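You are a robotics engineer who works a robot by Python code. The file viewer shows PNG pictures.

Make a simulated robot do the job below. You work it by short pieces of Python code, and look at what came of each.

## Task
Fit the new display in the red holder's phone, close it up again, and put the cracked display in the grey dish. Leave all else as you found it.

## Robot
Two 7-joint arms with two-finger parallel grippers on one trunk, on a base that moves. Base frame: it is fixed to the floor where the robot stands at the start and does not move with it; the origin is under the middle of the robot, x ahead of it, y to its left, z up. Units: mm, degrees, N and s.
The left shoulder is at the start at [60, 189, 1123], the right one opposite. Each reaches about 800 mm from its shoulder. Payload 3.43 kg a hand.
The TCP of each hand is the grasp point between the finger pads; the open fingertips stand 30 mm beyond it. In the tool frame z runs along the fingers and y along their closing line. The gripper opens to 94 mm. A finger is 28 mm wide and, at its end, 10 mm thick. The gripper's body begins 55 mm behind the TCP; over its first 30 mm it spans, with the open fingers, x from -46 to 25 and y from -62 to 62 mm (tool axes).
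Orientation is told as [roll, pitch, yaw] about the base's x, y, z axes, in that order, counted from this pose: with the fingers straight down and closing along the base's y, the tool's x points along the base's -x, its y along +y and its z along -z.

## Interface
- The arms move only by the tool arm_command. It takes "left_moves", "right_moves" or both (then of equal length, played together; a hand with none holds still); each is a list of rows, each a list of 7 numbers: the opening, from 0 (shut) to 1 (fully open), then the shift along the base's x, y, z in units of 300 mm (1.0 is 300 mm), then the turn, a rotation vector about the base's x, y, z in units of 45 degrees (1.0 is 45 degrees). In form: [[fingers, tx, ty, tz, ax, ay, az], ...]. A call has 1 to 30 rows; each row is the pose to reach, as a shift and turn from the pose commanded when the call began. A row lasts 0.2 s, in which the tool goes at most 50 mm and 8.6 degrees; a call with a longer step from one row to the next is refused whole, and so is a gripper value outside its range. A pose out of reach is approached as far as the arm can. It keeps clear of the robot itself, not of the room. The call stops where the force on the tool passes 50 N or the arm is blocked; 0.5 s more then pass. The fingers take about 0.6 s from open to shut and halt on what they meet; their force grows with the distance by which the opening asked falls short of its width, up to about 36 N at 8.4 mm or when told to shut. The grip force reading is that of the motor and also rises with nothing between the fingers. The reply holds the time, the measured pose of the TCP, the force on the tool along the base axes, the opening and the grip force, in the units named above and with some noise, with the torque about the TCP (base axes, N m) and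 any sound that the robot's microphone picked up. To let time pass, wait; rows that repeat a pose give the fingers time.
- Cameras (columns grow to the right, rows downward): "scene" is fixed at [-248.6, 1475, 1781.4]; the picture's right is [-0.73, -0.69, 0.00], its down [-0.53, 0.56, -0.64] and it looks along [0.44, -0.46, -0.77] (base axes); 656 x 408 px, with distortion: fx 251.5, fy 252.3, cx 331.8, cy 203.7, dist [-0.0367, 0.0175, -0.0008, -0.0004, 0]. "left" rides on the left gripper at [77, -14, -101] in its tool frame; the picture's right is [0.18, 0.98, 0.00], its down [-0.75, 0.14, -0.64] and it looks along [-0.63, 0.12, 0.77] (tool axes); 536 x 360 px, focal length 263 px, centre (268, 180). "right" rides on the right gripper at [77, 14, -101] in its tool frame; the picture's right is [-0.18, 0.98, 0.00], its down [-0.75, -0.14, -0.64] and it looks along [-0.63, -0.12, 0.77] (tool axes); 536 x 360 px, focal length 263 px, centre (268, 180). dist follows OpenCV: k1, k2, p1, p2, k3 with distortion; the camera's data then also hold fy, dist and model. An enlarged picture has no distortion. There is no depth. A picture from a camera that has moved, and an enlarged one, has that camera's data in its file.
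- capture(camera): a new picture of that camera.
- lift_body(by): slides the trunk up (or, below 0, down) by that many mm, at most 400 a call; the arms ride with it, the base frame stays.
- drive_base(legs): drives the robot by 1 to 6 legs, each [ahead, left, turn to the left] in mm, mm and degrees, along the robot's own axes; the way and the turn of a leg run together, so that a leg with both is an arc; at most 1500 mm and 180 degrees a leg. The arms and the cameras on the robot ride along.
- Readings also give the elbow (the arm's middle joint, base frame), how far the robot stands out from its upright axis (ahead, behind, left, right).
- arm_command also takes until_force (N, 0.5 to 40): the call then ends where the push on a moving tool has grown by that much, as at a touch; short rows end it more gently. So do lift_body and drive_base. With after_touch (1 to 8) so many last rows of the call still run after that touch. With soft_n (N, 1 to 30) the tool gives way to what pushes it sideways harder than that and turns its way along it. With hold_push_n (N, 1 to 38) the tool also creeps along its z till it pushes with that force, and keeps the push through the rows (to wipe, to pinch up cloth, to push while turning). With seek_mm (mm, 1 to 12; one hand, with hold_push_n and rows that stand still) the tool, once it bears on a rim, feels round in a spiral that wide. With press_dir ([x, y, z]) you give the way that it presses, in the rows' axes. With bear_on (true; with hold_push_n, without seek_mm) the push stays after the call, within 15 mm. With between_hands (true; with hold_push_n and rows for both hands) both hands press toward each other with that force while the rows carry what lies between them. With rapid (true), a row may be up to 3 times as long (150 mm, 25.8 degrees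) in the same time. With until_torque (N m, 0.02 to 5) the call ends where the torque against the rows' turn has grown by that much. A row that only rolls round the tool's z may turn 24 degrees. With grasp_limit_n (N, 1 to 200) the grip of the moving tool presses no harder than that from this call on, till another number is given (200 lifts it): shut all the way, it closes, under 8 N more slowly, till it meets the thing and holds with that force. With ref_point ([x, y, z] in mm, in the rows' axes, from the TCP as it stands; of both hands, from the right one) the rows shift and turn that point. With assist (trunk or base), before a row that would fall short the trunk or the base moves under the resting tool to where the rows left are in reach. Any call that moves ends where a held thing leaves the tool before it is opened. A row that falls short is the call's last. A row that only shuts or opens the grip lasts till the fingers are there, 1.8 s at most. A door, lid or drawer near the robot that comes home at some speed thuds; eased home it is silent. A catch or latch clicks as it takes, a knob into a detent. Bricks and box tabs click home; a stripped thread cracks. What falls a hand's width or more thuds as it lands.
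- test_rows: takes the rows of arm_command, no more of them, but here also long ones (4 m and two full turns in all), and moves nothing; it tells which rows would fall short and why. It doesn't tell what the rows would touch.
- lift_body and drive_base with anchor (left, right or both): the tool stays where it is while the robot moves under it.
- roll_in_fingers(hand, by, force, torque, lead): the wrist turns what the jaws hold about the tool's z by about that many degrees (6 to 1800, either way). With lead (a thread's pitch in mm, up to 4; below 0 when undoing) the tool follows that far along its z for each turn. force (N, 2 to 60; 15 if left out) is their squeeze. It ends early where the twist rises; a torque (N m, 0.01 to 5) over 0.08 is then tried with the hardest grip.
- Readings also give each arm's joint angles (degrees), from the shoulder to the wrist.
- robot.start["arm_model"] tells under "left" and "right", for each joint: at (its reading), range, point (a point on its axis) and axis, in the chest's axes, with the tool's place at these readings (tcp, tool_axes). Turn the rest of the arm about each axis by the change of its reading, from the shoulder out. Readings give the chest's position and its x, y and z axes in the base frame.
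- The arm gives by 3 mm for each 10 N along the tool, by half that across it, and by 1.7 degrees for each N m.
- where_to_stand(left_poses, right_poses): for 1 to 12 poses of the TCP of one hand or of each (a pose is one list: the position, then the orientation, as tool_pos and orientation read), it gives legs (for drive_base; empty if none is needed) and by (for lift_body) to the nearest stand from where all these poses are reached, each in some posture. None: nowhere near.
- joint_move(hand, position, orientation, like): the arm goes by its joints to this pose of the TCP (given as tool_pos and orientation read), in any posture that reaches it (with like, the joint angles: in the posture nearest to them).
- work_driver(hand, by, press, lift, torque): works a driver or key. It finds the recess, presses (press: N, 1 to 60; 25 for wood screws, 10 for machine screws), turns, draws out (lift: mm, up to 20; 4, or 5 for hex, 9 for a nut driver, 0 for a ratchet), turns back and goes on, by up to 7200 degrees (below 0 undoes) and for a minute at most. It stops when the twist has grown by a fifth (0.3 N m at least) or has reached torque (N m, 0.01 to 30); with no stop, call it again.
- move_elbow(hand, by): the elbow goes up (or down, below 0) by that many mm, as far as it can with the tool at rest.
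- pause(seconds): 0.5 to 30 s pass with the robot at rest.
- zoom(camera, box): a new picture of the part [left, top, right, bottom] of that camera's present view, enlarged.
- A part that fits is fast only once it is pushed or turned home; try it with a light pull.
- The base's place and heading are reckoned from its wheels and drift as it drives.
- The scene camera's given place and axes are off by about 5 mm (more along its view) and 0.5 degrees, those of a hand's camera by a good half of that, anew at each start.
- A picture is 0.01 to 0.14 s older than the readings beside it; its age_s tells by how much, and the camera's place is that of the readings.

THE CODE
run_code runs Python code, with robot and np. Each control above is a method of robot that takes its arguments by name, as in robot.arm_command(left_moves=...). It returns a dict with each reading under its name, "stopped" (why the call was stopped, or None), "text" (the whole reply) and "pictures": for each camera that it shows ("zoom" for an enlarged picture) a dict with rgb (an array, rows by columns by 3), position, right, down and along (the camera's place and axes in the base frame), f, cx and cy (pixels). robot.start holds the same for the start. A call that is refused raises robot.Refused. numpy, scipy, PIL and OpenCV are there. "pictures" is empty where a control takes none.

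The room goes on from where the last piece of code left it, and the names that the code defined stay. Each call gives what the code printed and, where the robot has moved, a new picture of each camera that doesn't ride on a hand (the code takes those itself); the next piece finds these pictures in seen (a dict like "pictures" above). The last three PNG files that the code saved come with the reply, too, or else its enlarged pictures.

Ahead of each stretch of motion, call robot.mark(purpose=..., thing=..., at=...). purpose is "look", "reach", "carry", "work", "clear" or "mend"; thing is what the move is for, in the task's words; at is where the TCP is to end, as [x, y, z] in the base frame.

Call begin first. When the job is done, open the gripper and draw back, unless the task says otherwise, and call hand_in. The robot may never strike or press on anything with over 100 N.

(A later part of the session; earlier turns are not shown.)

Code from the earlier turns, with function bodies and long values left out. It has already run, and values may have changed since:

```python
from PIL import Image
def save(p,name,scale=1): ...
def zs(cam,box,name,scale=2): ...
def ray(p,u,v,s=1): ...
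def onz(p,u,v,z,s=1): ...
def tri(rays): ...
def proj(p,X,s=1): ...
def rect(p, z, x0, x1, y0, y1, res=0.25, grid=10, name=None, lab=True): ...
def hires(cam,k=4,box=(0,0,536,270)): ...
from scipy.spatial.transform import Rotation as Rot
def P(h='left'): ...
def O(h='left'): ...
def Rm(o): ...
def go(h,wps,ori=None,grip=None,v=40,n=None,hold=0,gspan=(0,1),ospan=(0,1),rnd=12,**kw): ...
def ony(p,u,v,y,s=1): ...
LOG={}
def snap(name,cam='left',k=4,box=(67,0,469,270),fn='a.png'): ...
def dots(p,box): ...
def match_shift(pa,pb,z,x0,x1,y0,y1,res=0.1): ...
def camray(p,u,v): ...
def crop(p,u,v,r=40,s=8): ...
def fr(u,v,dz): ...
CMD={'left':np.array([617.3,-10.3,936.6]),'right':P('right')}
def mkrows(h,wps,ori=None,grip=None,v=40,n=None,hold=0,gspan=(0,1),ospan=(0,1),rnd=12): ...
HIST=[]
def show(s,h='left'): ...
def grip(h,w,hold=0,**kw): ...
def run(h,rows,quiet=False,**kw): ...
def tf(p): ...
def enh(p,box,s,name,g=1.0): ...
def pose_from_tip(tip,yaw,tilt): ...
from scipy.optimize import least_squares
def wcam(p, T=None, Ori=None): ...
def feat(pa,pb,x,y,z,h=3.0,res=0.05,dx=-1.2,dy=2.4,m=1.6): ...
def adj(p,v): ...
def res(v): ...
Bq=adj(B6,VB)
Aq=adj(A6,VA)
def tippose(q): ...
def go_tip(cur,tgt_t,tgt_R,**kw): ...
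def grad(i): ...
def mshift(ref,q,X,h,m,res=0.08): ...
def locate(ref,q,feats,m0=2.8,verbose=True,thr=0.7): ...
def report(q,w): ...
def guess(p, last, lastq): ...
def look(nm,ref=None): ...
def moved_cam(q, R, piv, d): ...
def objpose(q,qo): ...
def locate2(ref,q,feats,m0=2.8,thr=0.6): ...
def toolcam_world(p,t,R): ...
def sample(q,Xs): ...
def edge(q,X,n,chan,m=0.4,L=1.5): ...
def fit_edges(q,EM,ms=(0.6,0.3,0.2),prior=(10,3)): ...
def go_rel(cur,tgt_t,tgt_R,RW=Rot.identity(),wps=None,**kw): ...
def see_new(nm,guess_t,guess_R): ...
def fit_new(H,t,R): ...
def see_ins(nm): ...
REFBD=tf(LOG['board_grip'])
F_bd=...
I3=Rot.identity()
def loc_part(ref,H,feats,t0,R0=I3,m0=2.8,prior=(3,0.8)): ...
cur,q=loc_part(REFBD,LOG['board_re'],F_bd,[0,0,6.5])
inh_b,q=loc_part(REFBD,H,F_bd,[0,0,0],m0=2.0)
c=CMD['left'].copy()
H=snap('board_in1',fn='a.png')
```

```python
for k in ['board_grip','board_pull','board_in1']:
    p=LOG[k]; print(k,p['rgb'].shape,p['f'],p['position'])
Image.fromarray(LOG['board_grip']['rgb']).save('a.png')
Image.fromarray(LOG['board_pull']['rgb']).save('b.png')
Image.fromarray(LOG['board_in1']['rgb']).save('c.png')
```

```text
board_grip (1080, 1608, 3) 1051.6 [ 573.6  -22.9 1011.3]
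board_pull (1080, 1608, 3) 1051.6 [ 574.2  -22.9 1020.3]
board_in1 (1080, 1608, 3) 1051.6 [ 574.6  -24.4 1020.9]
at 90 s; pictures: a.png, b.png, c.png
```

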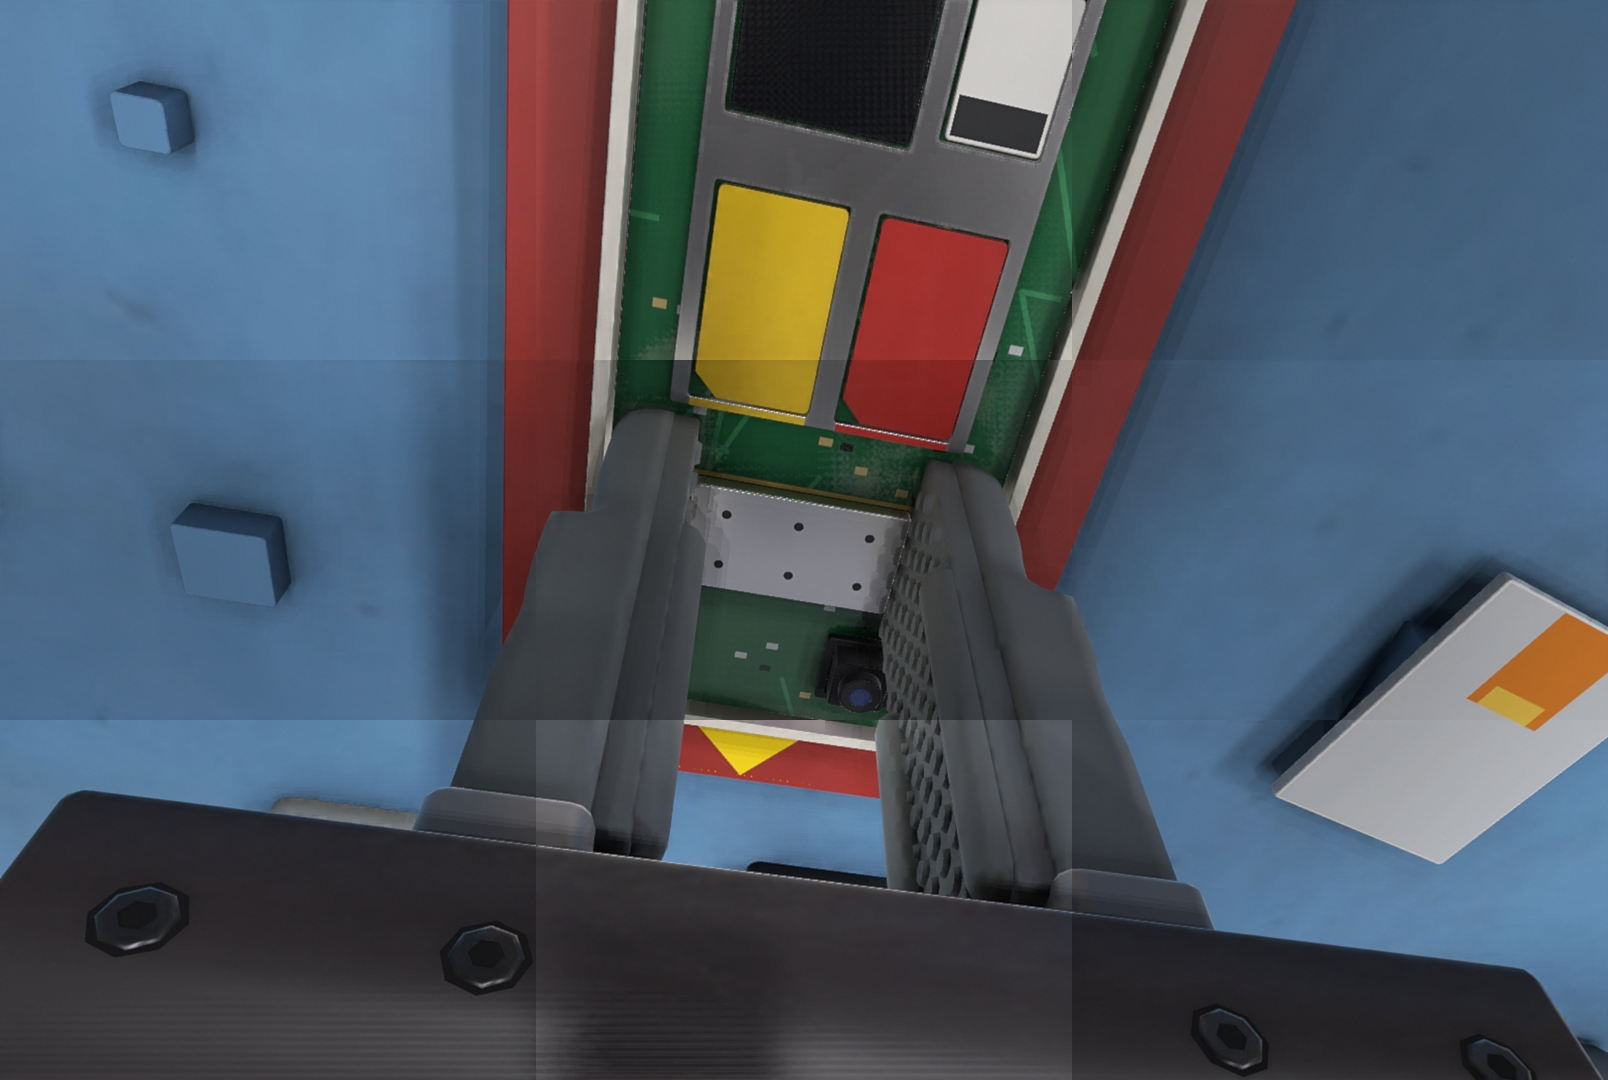

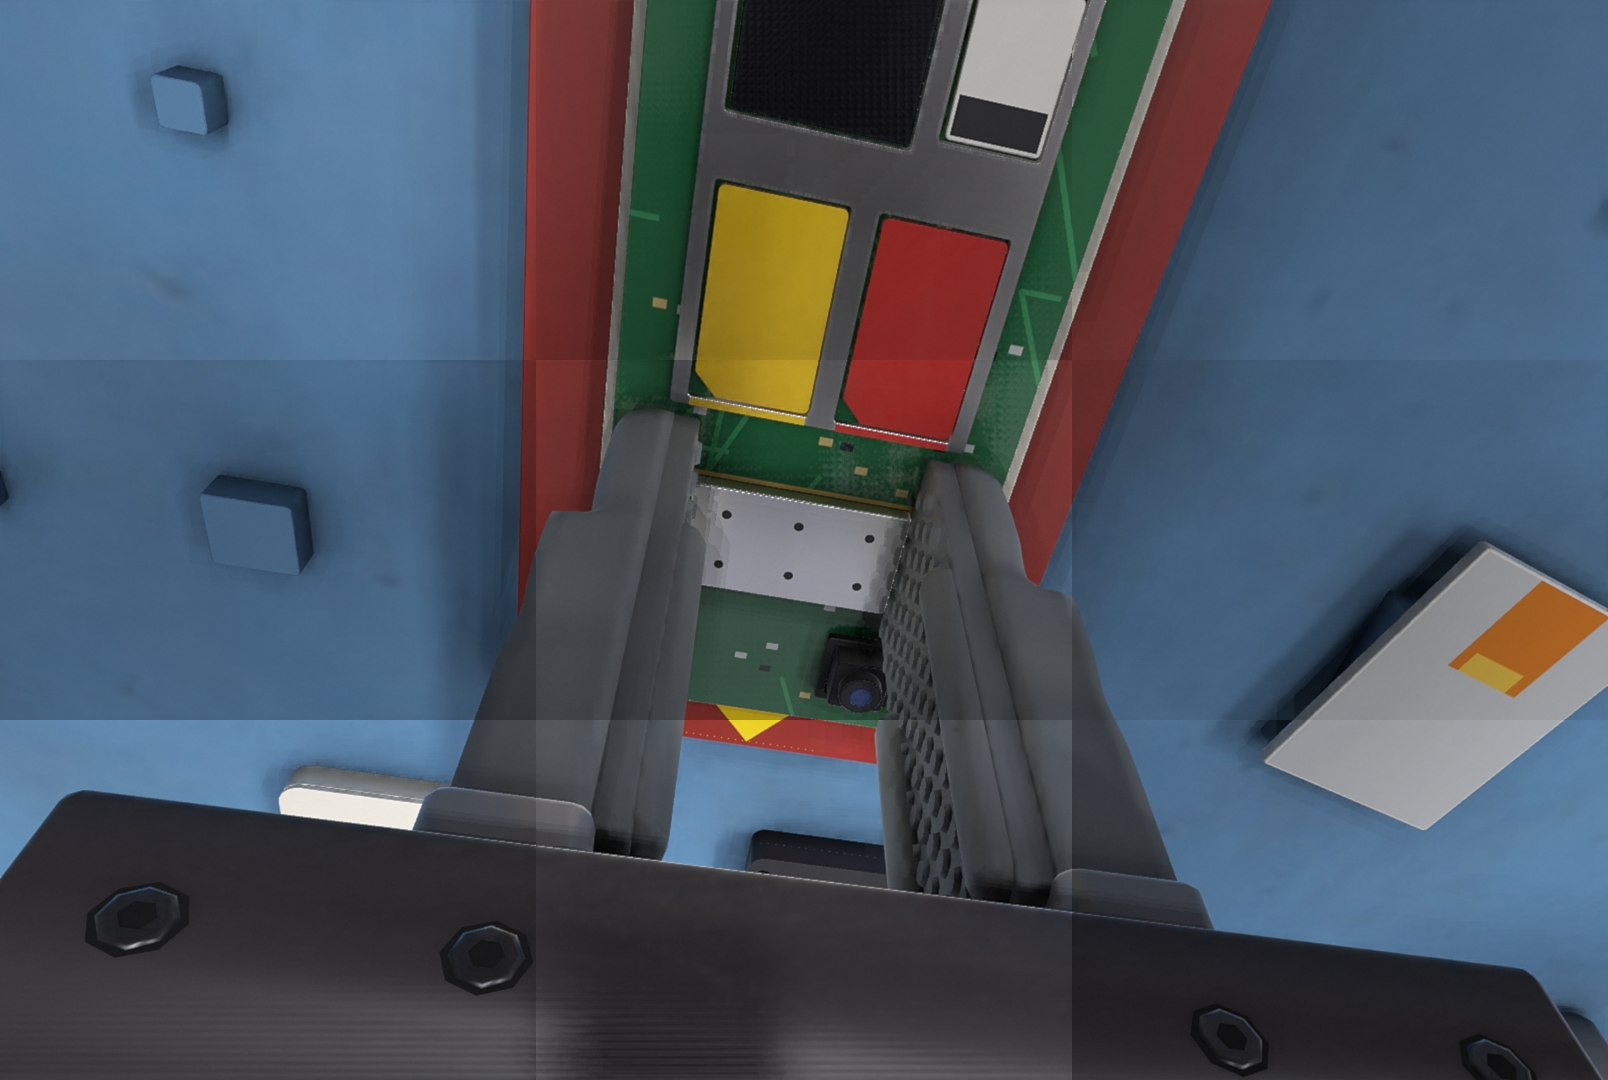

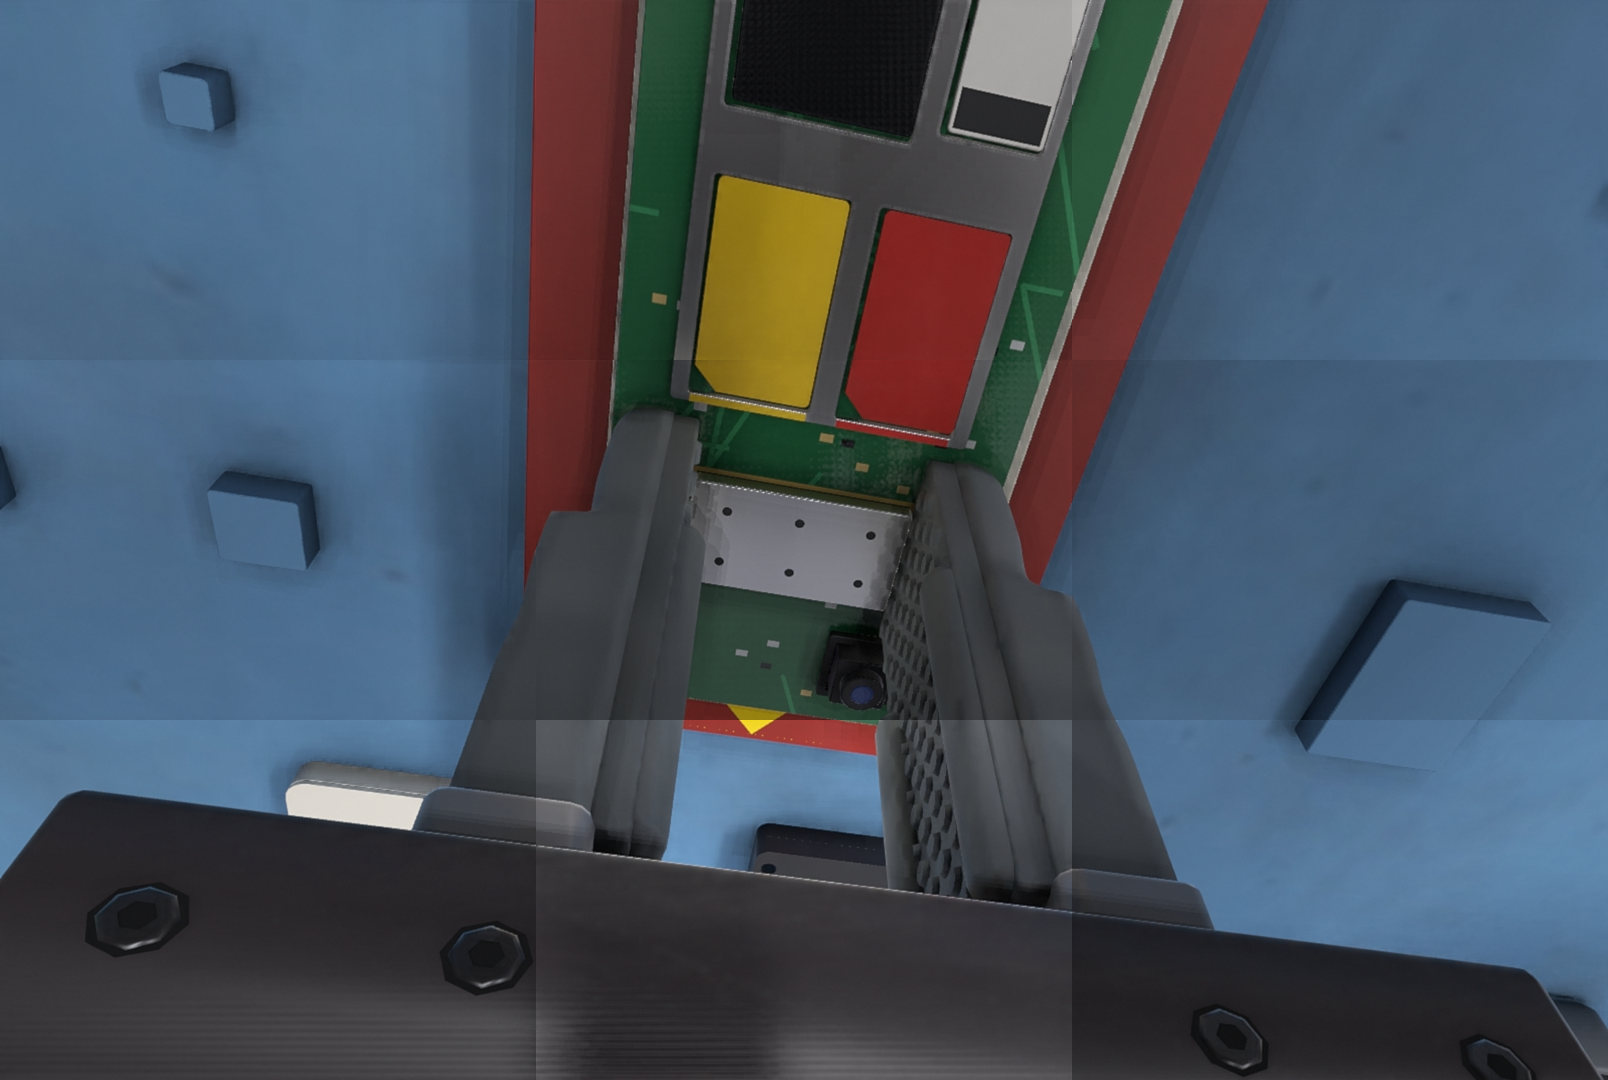

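```python
a=rect(REFBD,-9.5,-70,70,-100,110,res=0.12,grid=10,name='a.png')
print(inh_b)
q0=toolcam_world(LOG['board_in1'],(1.5,-1,9.4),I3)
rect(q0,-9.5,-70,70,-100,110,res=0.12,grid=10,name='b.png');
```

```text
(array([ 0.67,  0.  , -0.28]), Rotation.from_matrix(array([[ 1.,  0.,  0.],
                            [-0.,  1.,  0.],
                            [-0., -0.,  1.]])))
at 90 s; pictures: a.png, b.png
```

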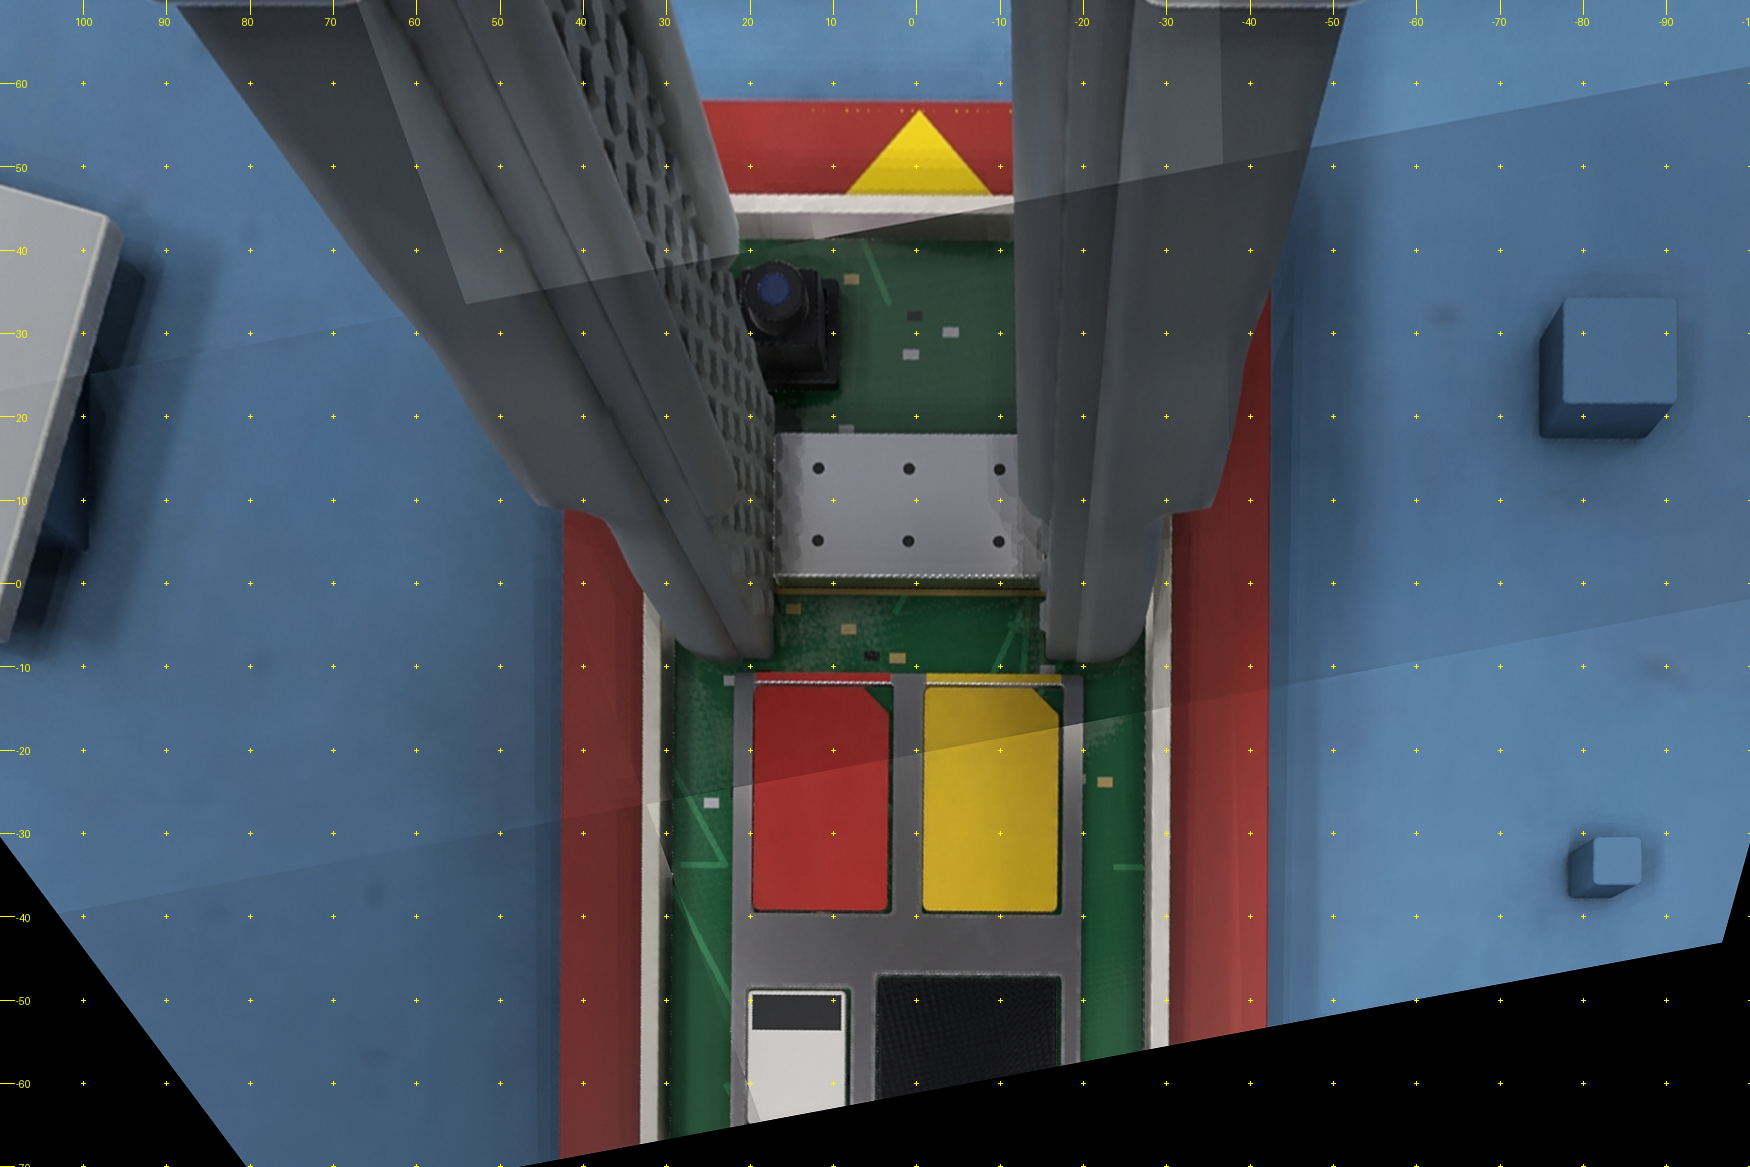

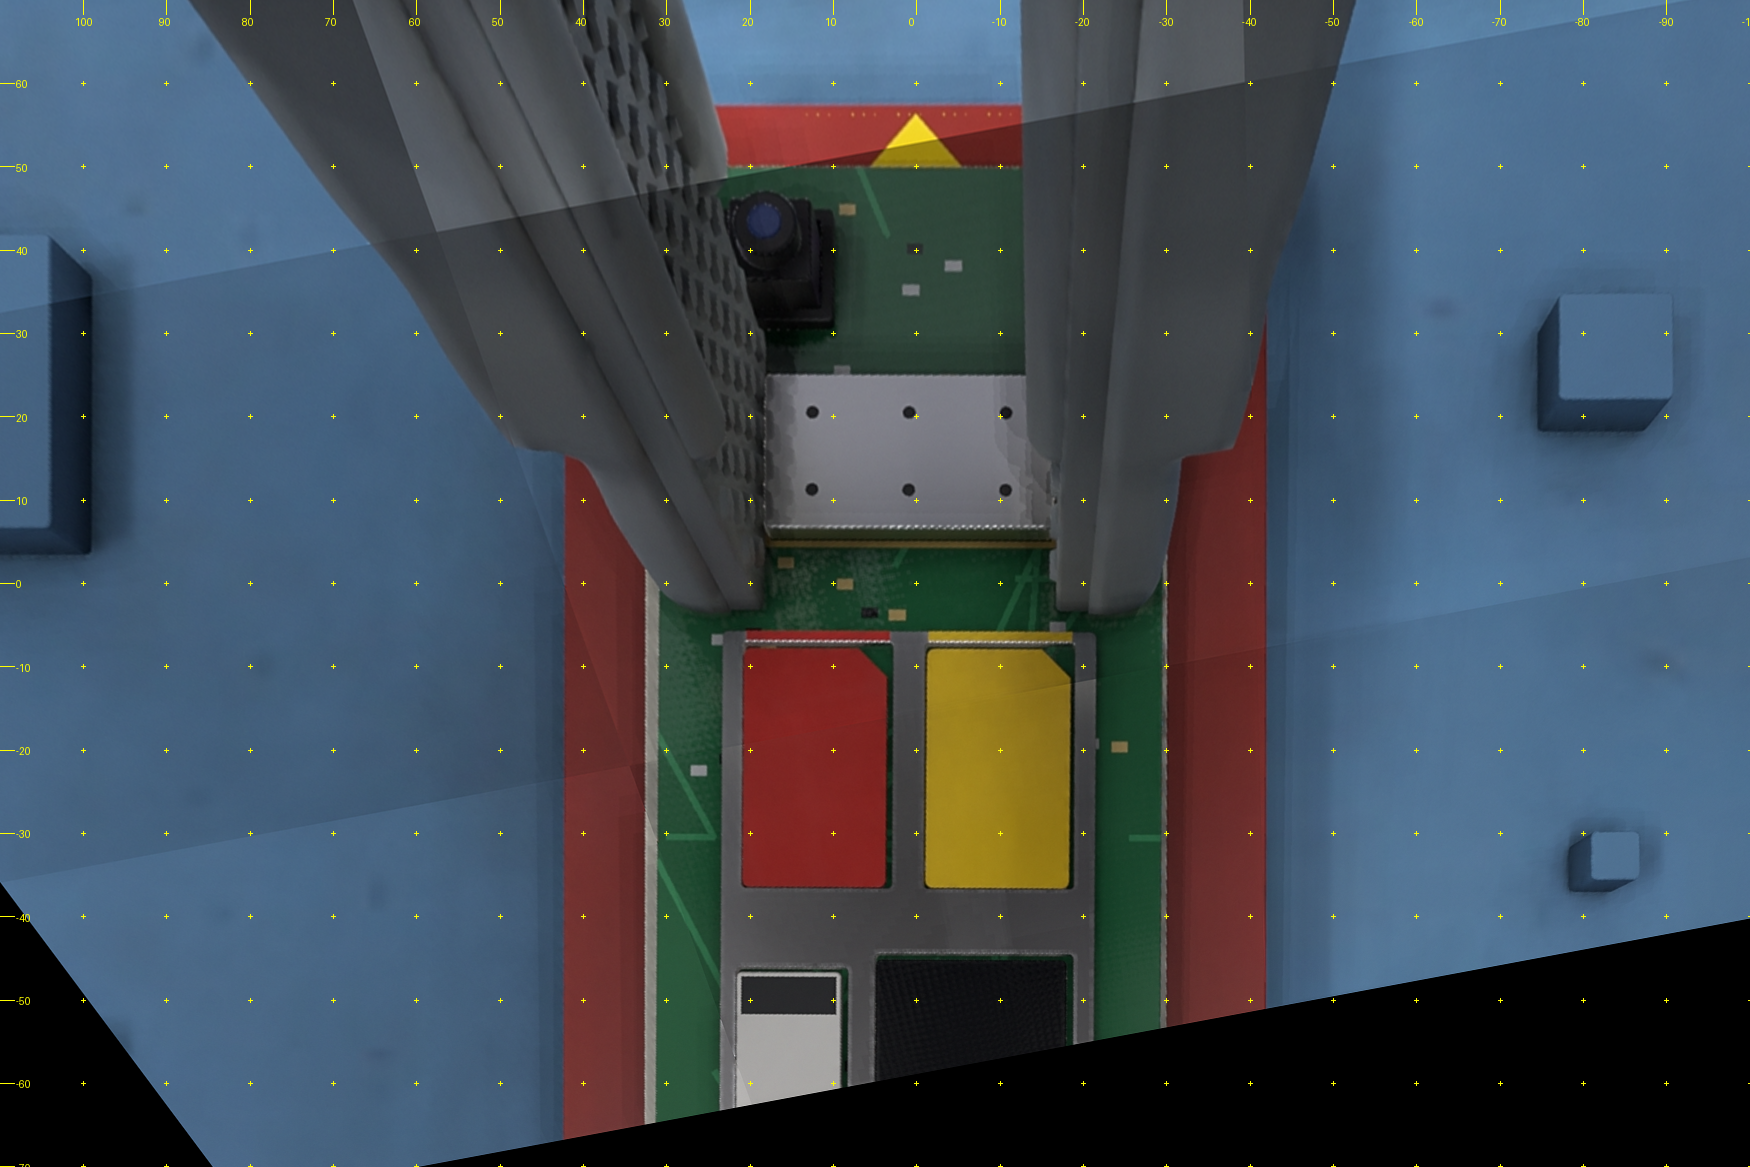

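```python
def mk_edges(ref,L0,m=0.8):
    out=[]
    for X,n,ch in L0:
        X=np.array(X,float); n=np.array(n,float); n/=np.linalg.norm(n)
        s_,g=edge(ref,X,n,ch,m=m)
        if s_ is None or g<0.003: print('drop',X,n,s_,g); continue
        out.append((X+s_*n,n,ch))
    return out
def fit_all(ref,H,t0,R0,EM,feats,ms=(1.5,0.6,0.3,0.2),prior=(5,0.8),verbose=False):
    q=toolcam_world(H,t0,R0)
    for m in ms:
        ob=[];pf=[]
        for X,n,ch in EM:
            s_,g=edge(q,X,n,ch,m=m)
            if s_ is not None and g>0.003: ob.append((X,n,proj(q,X+s_*n)))
        for X,h in feats:
            d,sc=mshift(ref,q,X,h,max(m,0.4))
            if sc>0.7: pf.append((np.array(X,float),proj(q,np.array(X)+d)))
        def r(v):
            a=adj(q,v); return np.r_[[(onz(a,*u,X[2])-X)@n/0.03 for X,n,u in ob],np.concatenate([(onz(a,*u,X[2])-X)[:2]/0.03 for X,u in pf]) if pf else [],v[:3]/prior[0],v[3:]/prior[1]]
        o=least_squares(r,np.zeros(6),loss='soft_l1'); q=adj(q,o.x)
    c=tippose(q)
    print('edges',len(ob),'/',len(EM),'pts',len(pf),'/',len(feats),'med',np.round(np.median(np.abs(o.fun[:-6]))*0.03,3),'max',np.round(np.abs(o.fun[:-6]).max()*0.03,3),'tip',np.round(c[0],2),np.round(c[1].as_euler('xyz',degrees=True),2))
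    if verbose: print(np.round(o.fun*0.03,2))
    return c,q
L0=[]
for x in (-55,-45,-35,-25,-15,-5,3):
    L0.append(((x,41.5,-7.3),(0,1,0),(-1,0,1)))
for x in (-50,-40,-30,-20,-10,0,10,20):
    L0.append(((x,-41.9,-7.3),(0,-1,0),(-1,0,1)))
for y in (-8,-3,3,9,15,20):
    L0.append(((55.7,y,-7.3),(1,0,0),(-1,0,1)))
for x in (-60,-50,-42,-26,-20,-14):
    L0.append(((x,28.66,3.4),(0,1,0),(1,-1,0)))
for x in (-52,-44,-36,-28,-14):
    L0.append(((x,-28.67,3.4),(0,-1,0),(1,-1,0)))
L0.append(((52.3,1.4,-7.3),(0.66,0.75,0),(1,-1,0)))
L0.append(((52.3,-2.6,-7.3),(0.66,-0.75,0),(1,-1,0)))
EM_G=mk_edges(REFBD,L0)
for e in EM_G: print(np.round(e[0],2),end=' ')
print()
FP_G=[((-33.3,-84.2,-9.5),3.6),((34.2,-91.2,-9.5),2.5),((21.6,-77.7,-9.5),2.5),((34.2,-77.7,-9.5),2.5),((21.6,-91.2,-9.5),2.5),((54.0,-0.5,-7.3),2.4)]
c,q=fit_all(REFBD,LOG['board_pull'],(0,0,9),I3,EM_G,FP_G,verbose=True)
cur,q=fit_all(REFBD,LOG['board_in1'],(1.5,-1,9.4),I3,EM_G,FP_G,verbose=True)
ih,_=loc_part(REFBD,LOG['board_in1'],F_bd,inh_b[0],inh_b[1])
```

```text
[-55.    41.98  -7.3 ] [-45.    41.91  -7.3 ] [-35.    41.86  -7.3 ] [-25.    41.75  -7.3 ] [-15.    41.67  -7.3 ] [-5.   41.63 -7.3 ] [ 3.   41.55 -7.3 ] [-50.   -41.58  -7.3 ] [-40.   -41.62  -7.3 ] [-30.   -41.67  -7.3 ] [-20.  -41.7  -7.3] [-10.   -41.75  -7.3 ] [  0.   -41.77  -7.3 ] [ 10.   -41.84  -7.3 ] [ 20.   -41.85  -7.3 ] [55.64 -8.   -7.3 ] [55.63 -3.   -7.3 ] [55.7  3.  -7.3] [55.73  9.   -7.3 ] [55.76 15.   -7.3 ] [55.79 20.   -7.3 ] [-60.   29.    3.4] [-50.    28.95   3.4 ] [-42.   28.9   3.4] [-26.   28.8   3.4] [-20.    28.77   3.4 ] [-14.    28.74   3.4 ] [-52.   -28.68   3.4 ] [-44.   -28.74   3.4 ] [-36.  -28.8   3.4] [-28.   -28.83   3.4 ] [-14.   -28.93   3.4 ] [52.57  1.7  -7.3 ] [52.4  -2.72 -7.3 ] 
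edges 34 / 34 pts 6 / 6 med 0.009 max 0.043 tip [ 0.51 -0.69  8.64] [ 0.03 -0.03  0.01]
[ 0.01 -0.   -0.01  0.    0.01 -0.03 -0.02 -0.01 -0.01 -0.02  0.01 -0.01  0.02 -0.    0.01  0.01  0.04 -0.02  0.02  0.01 -0.01 -0.   -0.    0.01  0.01  0.02
  0.01  0.01  0.01  0.01  0.01  0.02 -0.01 -0.03 -0.    0.01  0.    0.01 -0.01 -0.01  0.01  0.    0.01  0.   -0.03 -0.01  0.    0.    0.    0.    0.   -0.  ]
edges 34 / 34 pts 6 / 6 med 0.012 max 0.065 tip [ 1.17 -1.32 10.14] [ 0.27  0.05 -0.25]
[-0.   -0.01 -0.02  0.    0.01 -0.02 -0.   -0.06 -0.03 -0.01  0.   -0.01  0.01 -0.01  0.    0.01  0.04 -0.   -0.01  0.05 -0.02 -0.    0.01  0.01  0.01  0.01
  0.01  0.02  0.02  0.    0.02  0.03 -0.01 -0.02  0.    0.   -0.02  0.01  0.03 -0.02 -0.01 -0.01  0.   -0.01 -0.02  0.01 -0.    0.   -0.   -0.   -0.   -0.  ]
n 18 / 19 medpx 0.08 tip [ 0.74  0.01 -0.41] [ 0.16  0.   -0.1 ]
at 90 s; pictures: none, as the robot has not moved
```

```python
for i,(h,c,o,s) in enumerate(HIST):
    nm=[k for k,p in LOG.items() if 'T' in p and np.allclose(p['T'],s[h+'_tool_pos'] if h+'_tool_pos' in s else 0,atol=1e-6)]
    print(i,h,np.round(c,2),np.round(o,2),'read',np.round(np.array(s[h+'_tool_pos'])-c,1),np.round(np.array(s[h+'_orientation'])-o,1),'F',np.round(s[h+'_force'],1),str(s['stopped'])[:25],nm)
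print(HIST[-1][3]['text'])
```

```text
0 left [621.4  -9.9 914. ] [ 0.  0. -0.] read [ 1.6 -0.7 -0.5] [ 0.  -0.1  0. ] F [0.2 0.2 0.3] None []
1 left [621.4  -9.9 914. ] [ 0.  0. -0.] read [ 1.   0.9 -1.3] [-0.1 -0.1  0. ] F [-1.   2.7  0.5] None ['cover_grip']
2 left [621.4  -9.5 921. ] [ 0.  0. -0.] read [ 1.3 -0.8 -1.5] [-0.3 -0.3  0.1] F [-0.8 -0.2  0. ] None ['cover_held']
3 left [803. -68. 899.] [ 0.  0. -0.] read [ 1.9 -0.7 -0.9] [-0.2  0.  -0.2] F [-0.4 -0.4 -0.5] None []
4 left [804.26 -69.1  892.4 ] [ 0.  0. -0.] read [-0.2  0.   0. ] [-0.2  0.  -0.2] F [-1.1  0.   0. ] stopped in row 4 (left ha ['cover_down']
5 left [803.  -68.  893.5] [ 0.  0. -0.] read [ 0.6 -1.6 -1. ] [-0.2  0.  -0.2] F [-0.2  0.3  0.4] None []
6 left [606.   -9.5 966. ] [ 0.  0. -0.] read [-0.3  0.2 -1.3] [-0.4  0.   0. ] F [-0.4 -0.3 -0.1] None ['frame_hover']
7 left [621.4  -9.5 913.6] [ 0.  0. -0.] read [ 0.6 -0.8 -1.2] [-0.3  0.   0. ] F [ 0.5  0.2 -1.5] None []
8 left [621.4  -9.5 913.6] [ 0.  0. -0.] read [ 2.   0.2 -0.8] [-0.3  0.   0. ] F [2.1 1.4 1.4] None ['frame_grip']
9 left [621.4  -9.4 924. ] [ 0.  0. -0.] read [ 0.6 -0.4 -0.8] [-0.3  0.   0. ] F [-0.4  0.7 -0.5] None ['frame_held']
10 left [803.  24. 902.] [ 0.  0. -0.] read [0.3 0.3 0.2] [-0.3  0.   0. ] F [ 0.1 -1.7 -0.2] None []
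11 left [803.    24.   895.66] [ 0.  0. -0.] read [-0.3  0.4 -0.9] [-0.3  0.   0. ] F [-0.1  1.3 -0.2] stopped in row 5 (left ha ['frame_down']
12 left [803.    24.   895.66] [ 0.  0. -0.] read [ 0.8 -0.9 -0.2] [-0.3  0.1  0. ] F [-0.5  0.2  0.7] None []
13 left [612.   -9.5 955. ] [ 0.  0. -0.] read [0.1 1.2 1.3] [-0.1  0.  -0.3] F [-0.2 -0.6  0.2] None ['board_hover', 'board_hover6']
14 left [652.   -9.5 916. ] [ 0.  0. -0.] read [0.2 1.4 0.7] [-0.3 -0.3 -0.4] F [0.4 0.5 0.4] None ['board_pre']
15 left [650.25  -9.75 909.27] [ 0.  0. -0.] read [ 0.9  0.2 -0.8] [-0.2 -0.2  0.1] F [ 0.4 -0.1  0.1] stopped in row 7 (left ha ['board_touch']
16 left [650.25  -9.75 909.27] [0.  0.  0.3] read [ 0.5  0.1 -0.7] [-0.1 -0.1 -0.2] F [0.  0.1 1.5] None ['board_grip']
17 left [650.25  -9.75 918.27] [0.  0.  0.3] read [1.6 0.6 0.7] [-0.1 -0.1 -0.2] F [ 0.3 -0.4  0.1] None ['board_pull']
18 left [834.  108.5 906. ] [0.  0.  0.3] read [ 0.1  0.9 -0.4] [-0.2 -0.1 -0.2] F [-0.2 -0.2  0.2] None ['board_overE']
19 left [834.  108.5 900.8] [0.  0.  0.3] read [ 0.2  0.2 -1.1] [-0.2 -0.1 -0.2] F [-0.2 -0.8 -1. ] stopped in row 5 (left ha ['board_down']
20 left [834.  108.5 900.8] [0.  0.  0.3] read [ 0.6  0.2 -1. ] [-0.2  0.  -0.2] F [ 0.1  0.  -0.4] None []
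21 left [632.   -9.6 945. ] [0.  0.  0.3] read [2.1 1.2 0.1] [-0.2 -0.1 -0.1] F [0.6 0.4 0.5] None ['disp_hover', 'disp_hover6']
22 left [647.37   1.24 925.34] [ -0.  -12.  -89.7] read [1.1 0.3 0.6] [-0.5 -0.1 -0. ] F [ 0.4 -0.1 -0.7] None ['disp_side', 'disp_side6']
23 left [645.54   2.51 912.83] [  0.75 -11.8  -90.46] read [ 0.9  0.1 -0.9] [-0.2  0.1  0.2] F [-0.4 -0.1 -0.7] None ['disp_pre', 'disp_pre6']
24 left [645.27   3.01 905.03] [  0.75 -11.8  -90.46] read [1.  0.5 4.1] [-0.6 -0.2 -0.1] F [ 1.7 -0.8 11.4] None ['disp_press', 'disp_press6']
25 left [645.57   2.81 904.43] [  0.34 -11.8  -90.37] read [0.7 0.7 4.4] [-0.7 -0.2 -0.2] F [-0.3  0.9 14.8] None ['disp_close', 'disp_close6']
26 left [645.57   3.21 913.43] [  0.34 -11.8  -90.37] read [ 1.1 -0.3 -0.6] [-0.  -0.1 -0.3] F [-0.2  1.1 -0.4] None ['disp_lift', 'disp_lift6']
27 left [645.57  12.21 919.73] [  0.34 -11.8  -90.37] read [ 1.2 -0.2 -1.8] [-0.  -0.1 -0.3] F [ 0.2 -0.5  0.2] None ['disp_rim']
28 left [645.57  12.61 917.93] [  0.34 -11.8  -90.37] read [-0.5 -0.5 -1.1] [-0.  -0.  -0.1] F [-0.8  0.1 -0.2] None []
29 left [645.57  12.61 917.93] [  0.34 -11.8  -90.37] read [-1.  -0.7 -0.8] [-0.1 -0.  -0.1] F [0.5 0.2 0. ] None ['disp_lean']
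30 left [646.14  -3.06 909.61] [ -0.19   0.39 -89.89] read [ 0.8  0.1 -0.4] [-0.1 -0.3 -0. ] F [-0.2  0.3  0.1] None ['disp_re']
31 left [646.14  -3.06 909.61] [ -0.19   0.39 -89.89] read [ 1.5 -0.5 -1.2] [-0.2 -0.3 -0.1] F [-0.7  0.1 -0.4] None []
32 left [812.   180.69 901.63] [  0.  -9. -90.] read [ 0.7  1.2 -0.2] [-0.1 -0.1 -0.3] F [-0.3  0.5  0.4] None ['dish_over']
33 left [812.   180.69 898.19] [  0.  -9. -90.] read [-0.5  0.9 -0.6] [-0.1 -0.1 -0.3] F [ 0.5 -0.3  0.7] stopped in row 4 (left ha []
34 left [812.   180.69 898.19] [  0.  -9. -90.] read [-0.9  1.  -0.6] [-0.1 -0.1 -0.3] F [0.4 0.  0.3] None ['dish_rel']
35 left [674.2 113.3 909. ] [   0.     0.  -105.6] read [ 0.6 -0.8 -0.5] [-0.2 -0.2 -0.2] F [ 0.7 -0.1  0.8] None ['new_over', 'new_over6']
36 left [672.02 113.74 901.34] [  -0.1     0.31 -105.6 ] read [ 0.8 -0.  -0.1] [ 0.  -0.2 -0.2] F [-0.9 -0.2  0.5] None ['new_at']
37 left [672.22 113.69 900.39] [  -0.1     0.31 -105.6 ] read [ 1.2 -0.7  0.1] [-0.2 -0.2 -0.3] F [ 0.4 -0.1  0.7] None ['new_grip']
38 left [646.25  -9.5  914.3 ] [  0.1    0.4  -89.65] read [ 0.9  1.5 -0.1] [-0.4  0.1 -0.2] F [-0.2  0.3 -0.2] None ['ins1']
39 left [646.91 -10.07 906.7 ] [ -0.19   0.27 -89.66] read [-0.  -0.1  1.1] [ 0.1  0.  -0.2] F [ 0.2 -0.5  2.6] None ['ins2']
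40 left [645.61  -9.62 907.3 ] [ -0.19   0.27 -89.66] read [0.8 0.4 0.2] [-0.   0.  -0.2] F [0.6 0.3 0. ] None ['ins3']
41 left [646.03  -9.62 906.9 ] [ -0.19   0.27 -89.66] read [ 2.1 -0.4 -0.2] [-0.2 -0.3 -0.3] F [0.5 0.4 3. ] None ['ins4']
42 left [646.03  -9.02 907.2 ] [ -0.19   0.27 -89.66] read [ 1.  -0.7 -0.3] [-0.2 -0.4 -0.4] F [ 0.4 -1.6  2.2] None ['ins5']
43 left [646.03  -8.92 907.6 ] [ -0.19   0.27 -89.66] read [ 0.9 -0.7 -0.7] [-0.2 -0.4 -0.4] F [ 1.8 -1.   2.7] None ['ins6']
44 left [646.03  -8.92 907.6 ] [ -0.19   0.27 -89.66] read [ 0.6 -0.4 -0.5] [-0.1 -0.3 -0.4] F [-1.6 -0.9  1.3] None ['ins7']
45 left [646.03  -8.92 929.6 ] [ -0.19   0.27 -89.66] read [ 2.3 -1.4 -0.8] [-0.2 -0.3 -0.2] F [-0.3 -0.6 -1.2] None ['ins8']
46 left [834.  108.5 908. ] [0.  0.  0.3] read [ 1.6  0.1 -1.2] [-0.2  0.   0.1] F [-0.7  0.3 -0.2] None ['board_re']
47 left [833.73 109.11 899.98] [ 0.31 -0.1   0.24] read [-0.5 -0.2  0.6] [-0.1 -0.1  0.2] F [-0.7 -1.   1. ] None []
48 left [833.73 109.11 899.98] [ 0.31 -0.1   0.24] read [-0.4 -0.2  0.6] [-0.2 -0.   0.2] F [ 0.   0.9 -0.5] None ['board_g2']
49 left [650.9   -9.75 919.  ] [0.1 0.  0.1] read [ 0.6 -1.3  0.4] [-0.1  0.  -0.3] F [ 0.8  0.  -0.5] None ['board_in1']
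time: 89.7
left_tool_pos: [651.5, -11.1, 919.4]
left_orientation: [0.0, 0.0, -0.2]
left_force: [0.8, 0.0, -0.5]
left_torque: [0.03, -0.03, 0.0]
left_grip_width: 29.3
left_gripper_force: 13.4
left_joint angles: [-22.3, 13.7, 35.7, 105.0, 0.0, 25.5, 22.2]
left_elbow: [513.7, 45.5, 1354.7]
right_tool_pos: [651.5, -267.4, 1029.5]
right_orientation: [0.0, 0.1, 0.0]
right_force: [-0.1, -0.2, -0.3]
right_torque: [0.02, 0.0, 0.0]
right_grip_width: 93.9
right_gripper_force: 0.0
right_joint angles: [0.7, 4.3, 16.6, 118.1, 0.0, 41.1, -0.7]
right_elbow: [450.1, -264.2, 1417.7]
left joints allow a turn about the tool's z of: [190.0, -150.0]
trunk travel left (down, up): [-695.0, 295.0]
robot x, y, heading: [287.0, -76.8, 0.0]
stands out: [417.0, 244.0, 274.0, 256.0]
chest position: [287.1, -74.5, 1122.0]
chest axes: [[1.0, 0.0004, -0.0011], [-0.0004, 1.0, 0.0004], [0.0011, -0.0004, 1.0]]
at 90 s; pictures: none, as the robot has not moved
```

```python
ih,qb=loc_part(REFBD,LOG['board_in1'],F_bd,inh_b[0],inh_b[1])
ihp,qp=loc_part(REFBD,LOG['board_pull'],F_bd,(0,0,0),I3)
for nm,qq in (('in1',qb),('pull',qp)):
    print(nm)
    for x in (-60,-52,-44,-26,-18):
        a,ga=edge(qq,(x,26.2,0),(0,1,0),(1,0,0),m=0.6); b,gb=edge(qq,(x,-26.2,0),(0,-1,0),(1,0,0),m=0.6)
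        print(x, None if a is None else round(26.2+a,2), None if b is None else round(-26.2-b,2), round(ga,3), round(gb,3))
    for y in (-8,-3,3,8):
        a,ga=edge(qq,(33.4,y,0),(1,0,0),(1,-1,0),m=0.8); print('far',y,None if a is None else round(33.4+a,2),round(ga,3))
print('rim inner top edges in G')
for x in (-60,-52,-44,-26,-18):
    a,ga=edge(REFBD,(x,26.8,3.4),(0,1,0),(1,1,1),m=0.6); b,gb=edge(REFBD,(x,-26.8,3.4),(0,-1,0),(1,1,1),m=0.6)
    print(x, None if a is None else round(26.8+a,2), None if b is None else round(-26.8-b,2), round(ga,3), round(gb,3))
for y in (-8,-3,3,8):
    a,ga=edge(REFBD,(33.7,y,3.4),(1,0,0),(1,1,1),m=0.8); b,gb=edge(REFBD,(35.6,y,3.4),(1,0,0),(0,0,-1),m=0.8); print('far rim',y,a and round(33.7+a,2),b and round(35.6+b,2))
im1=rect(REFBD,0,20,42,-14,22,res=0.03,grid=2,name='a.png')
im2=rect(REFBD,0,-60,-10,-34,34,res=0.05,grid=5,name='b.png')
```

```text
n 18 / 19 medpx 0.08 tip [ 0.74  0.01 -0.41] [ 0.16  0.   -0.1 ]
n 19 / 19 medpx 0.04 tip [ 0.04  0.   -0.07] [ 0.05 -0.03  0.01]
in1
-60 26.58 None 0.087 0
-52 26.51 -26.09 0.087 0.083
-44 26.44 -26.14 0.088 0.087
-26 26.28 -26.25 0.066 0.074
-18 26.2 -26.3 0.069 0.063
far -8 33.63 0.044
far -3 33.28 0.023
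far 3 33.33 0.024
far 8 33.71 0.042
pull
-60 26.58 None 0.083 0
-52 26.51 -26.09 0.084 0.073
-44 26.44 -26.15 0.087 0.078
-26 26.28 -26.26 0.065 0.068
-18 26.21 -26.32 0.068 0.067
far -8 33.68 0.037
far -3 33.32 0.022
far 3 33.35 0.023
far 8 33.77 0.055
rim inner top edges in G
-60 26.97 None 0.248 0
-52 26.92 -26.64 0.238 0.16
-44 26.87 -26.67 0.207 0.148
-26 26.74 -26.77 0.244 0.153
-18 26.68 -26.81 0.246 0.102
far rim -8 33.51 35.67
far rim -3 33.26 35.76
far rim 3 33.61 35.76
far rim 8 33.64 35.75
at 90 s; pictures: a.png, b.png
```

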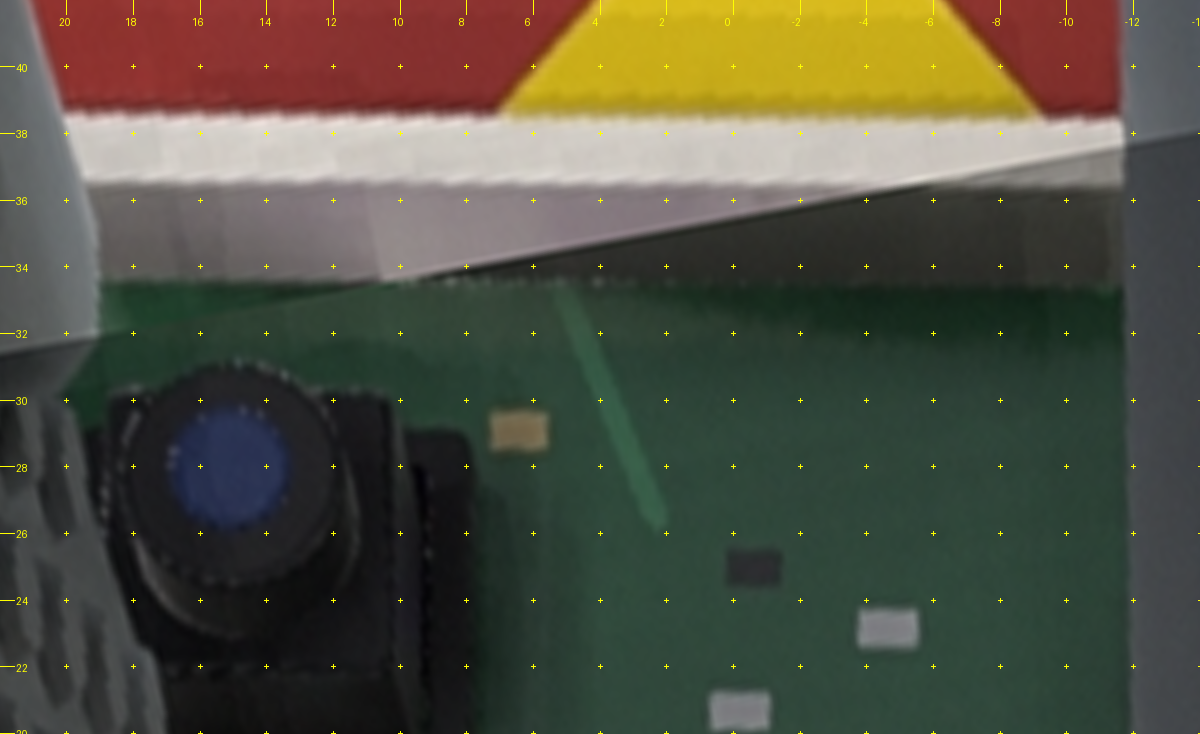

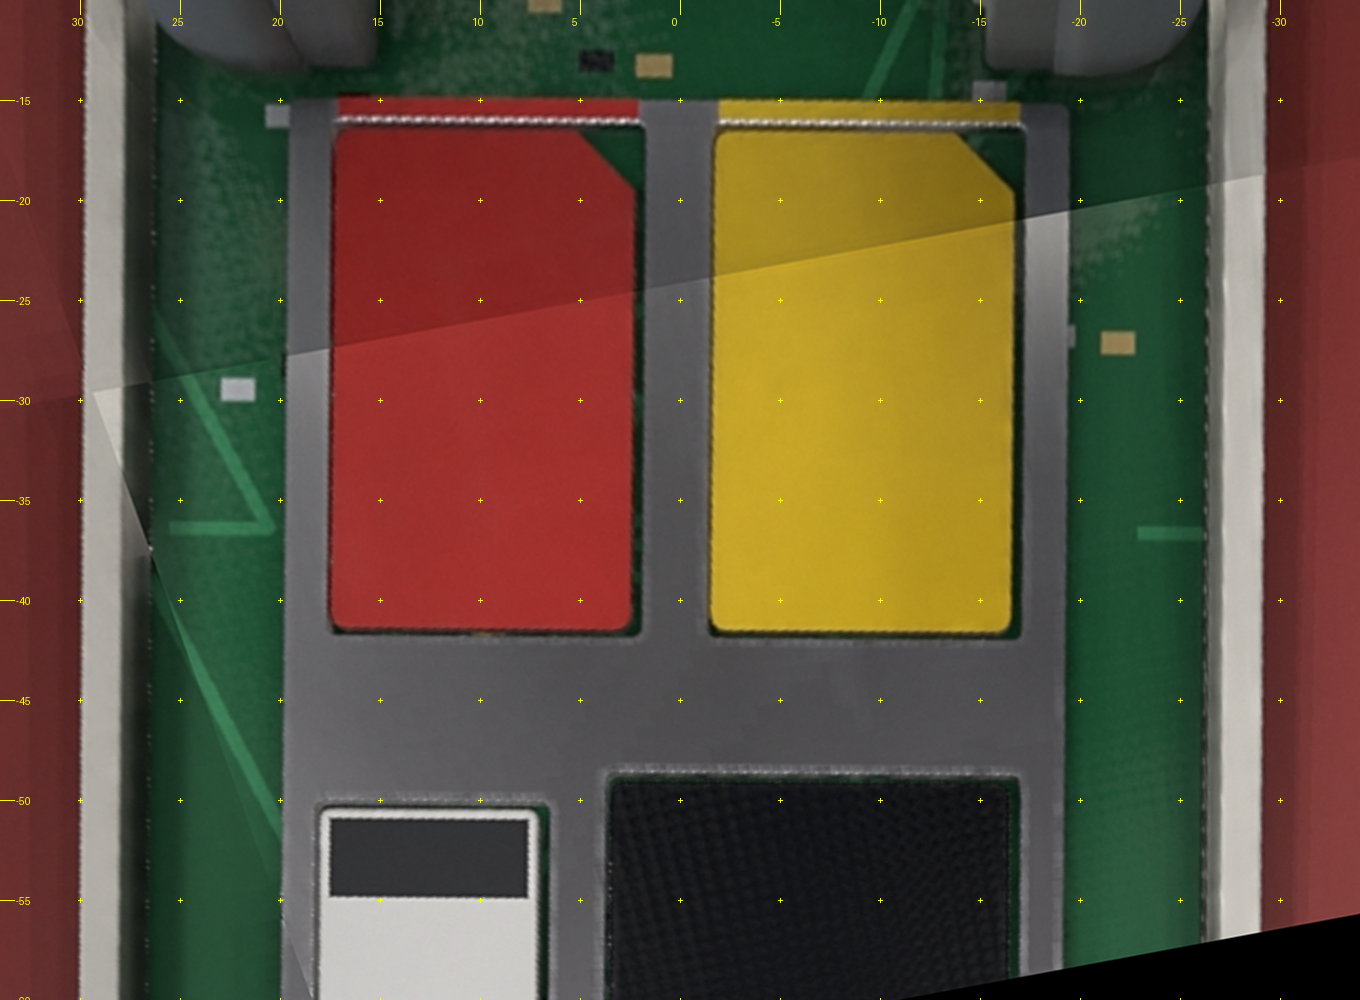

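```python
TB=ih[0]+np.array([-0.1,0,0]); RB=ih[1]
robot.mark(purpose='carry',thing='main board',at=[650.3,-8.5,909])
go_rel(cur,TB+[0,0,5.8],RB,n=3,hold=1)
p=snap('board_in2')
cur,q=fit_all(REFBD,p,TB+[0,0,5.8],RB,EM_G,FP_G)
ih2,_=loc_part(REFBD,p,F_bd,ih[0],ih[1])
def part_err(cur,ih,pts):
    # where the part's points are in G relative to their seated place
    R=cur[1]*ih[1].inv()
    for X in pts:
        X=np.array(X,float); print(X,'->',np.round(R.apply(X-ih[0])+cur[0]-X,2))
BC=[(33.4,26.2,0),(33.4,-26.2,0),(-93.6,26.2,0),(-93.6,-26.2,0)]
part_err(cur,ih2,BC)
```

```text
shift [-0.55  1.39 -4.75] turn [-0.11 -0.05  0.14]
t 90.7 left pos [653.1, -8.6, 914.6] ori [0.0, 0.0, -0.2] F [0.5, 0.4, 0.9] T [0.02, 0.0, 0.0] w 29.3 gf 13.3 stopped None | cmd [650.35  -8.36 914.25] [-0.01 -0.05  0.24]
board_in2 cam [ 575.5  -21.4 1017.4] rel [-77.55 -13.07 102.8 ]
edges 34 / 34 pts 6 / 6 med 0.012 max 0.044 tip [1.39 0.49 4.61] [ 0.26  0.09 -0.26]
n 18 / 19 medpx 0.08 tip [ 0.74  0.01 -0.41] [ 0.16  0.   -0.11]
[33.4 26.2  0. ] -> [0.72 0.38 5.02]
[ 33.4 -26.2   0. ] -> [0.58 0.38 4.93]
[-93.6  26.2   0. ] -> [0.72 0.73 5.2 ]
[-93.6 -26.2   0. ] -> [0.58 0.73 5.12]
at 91 s; pictures: scene, a.png
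```

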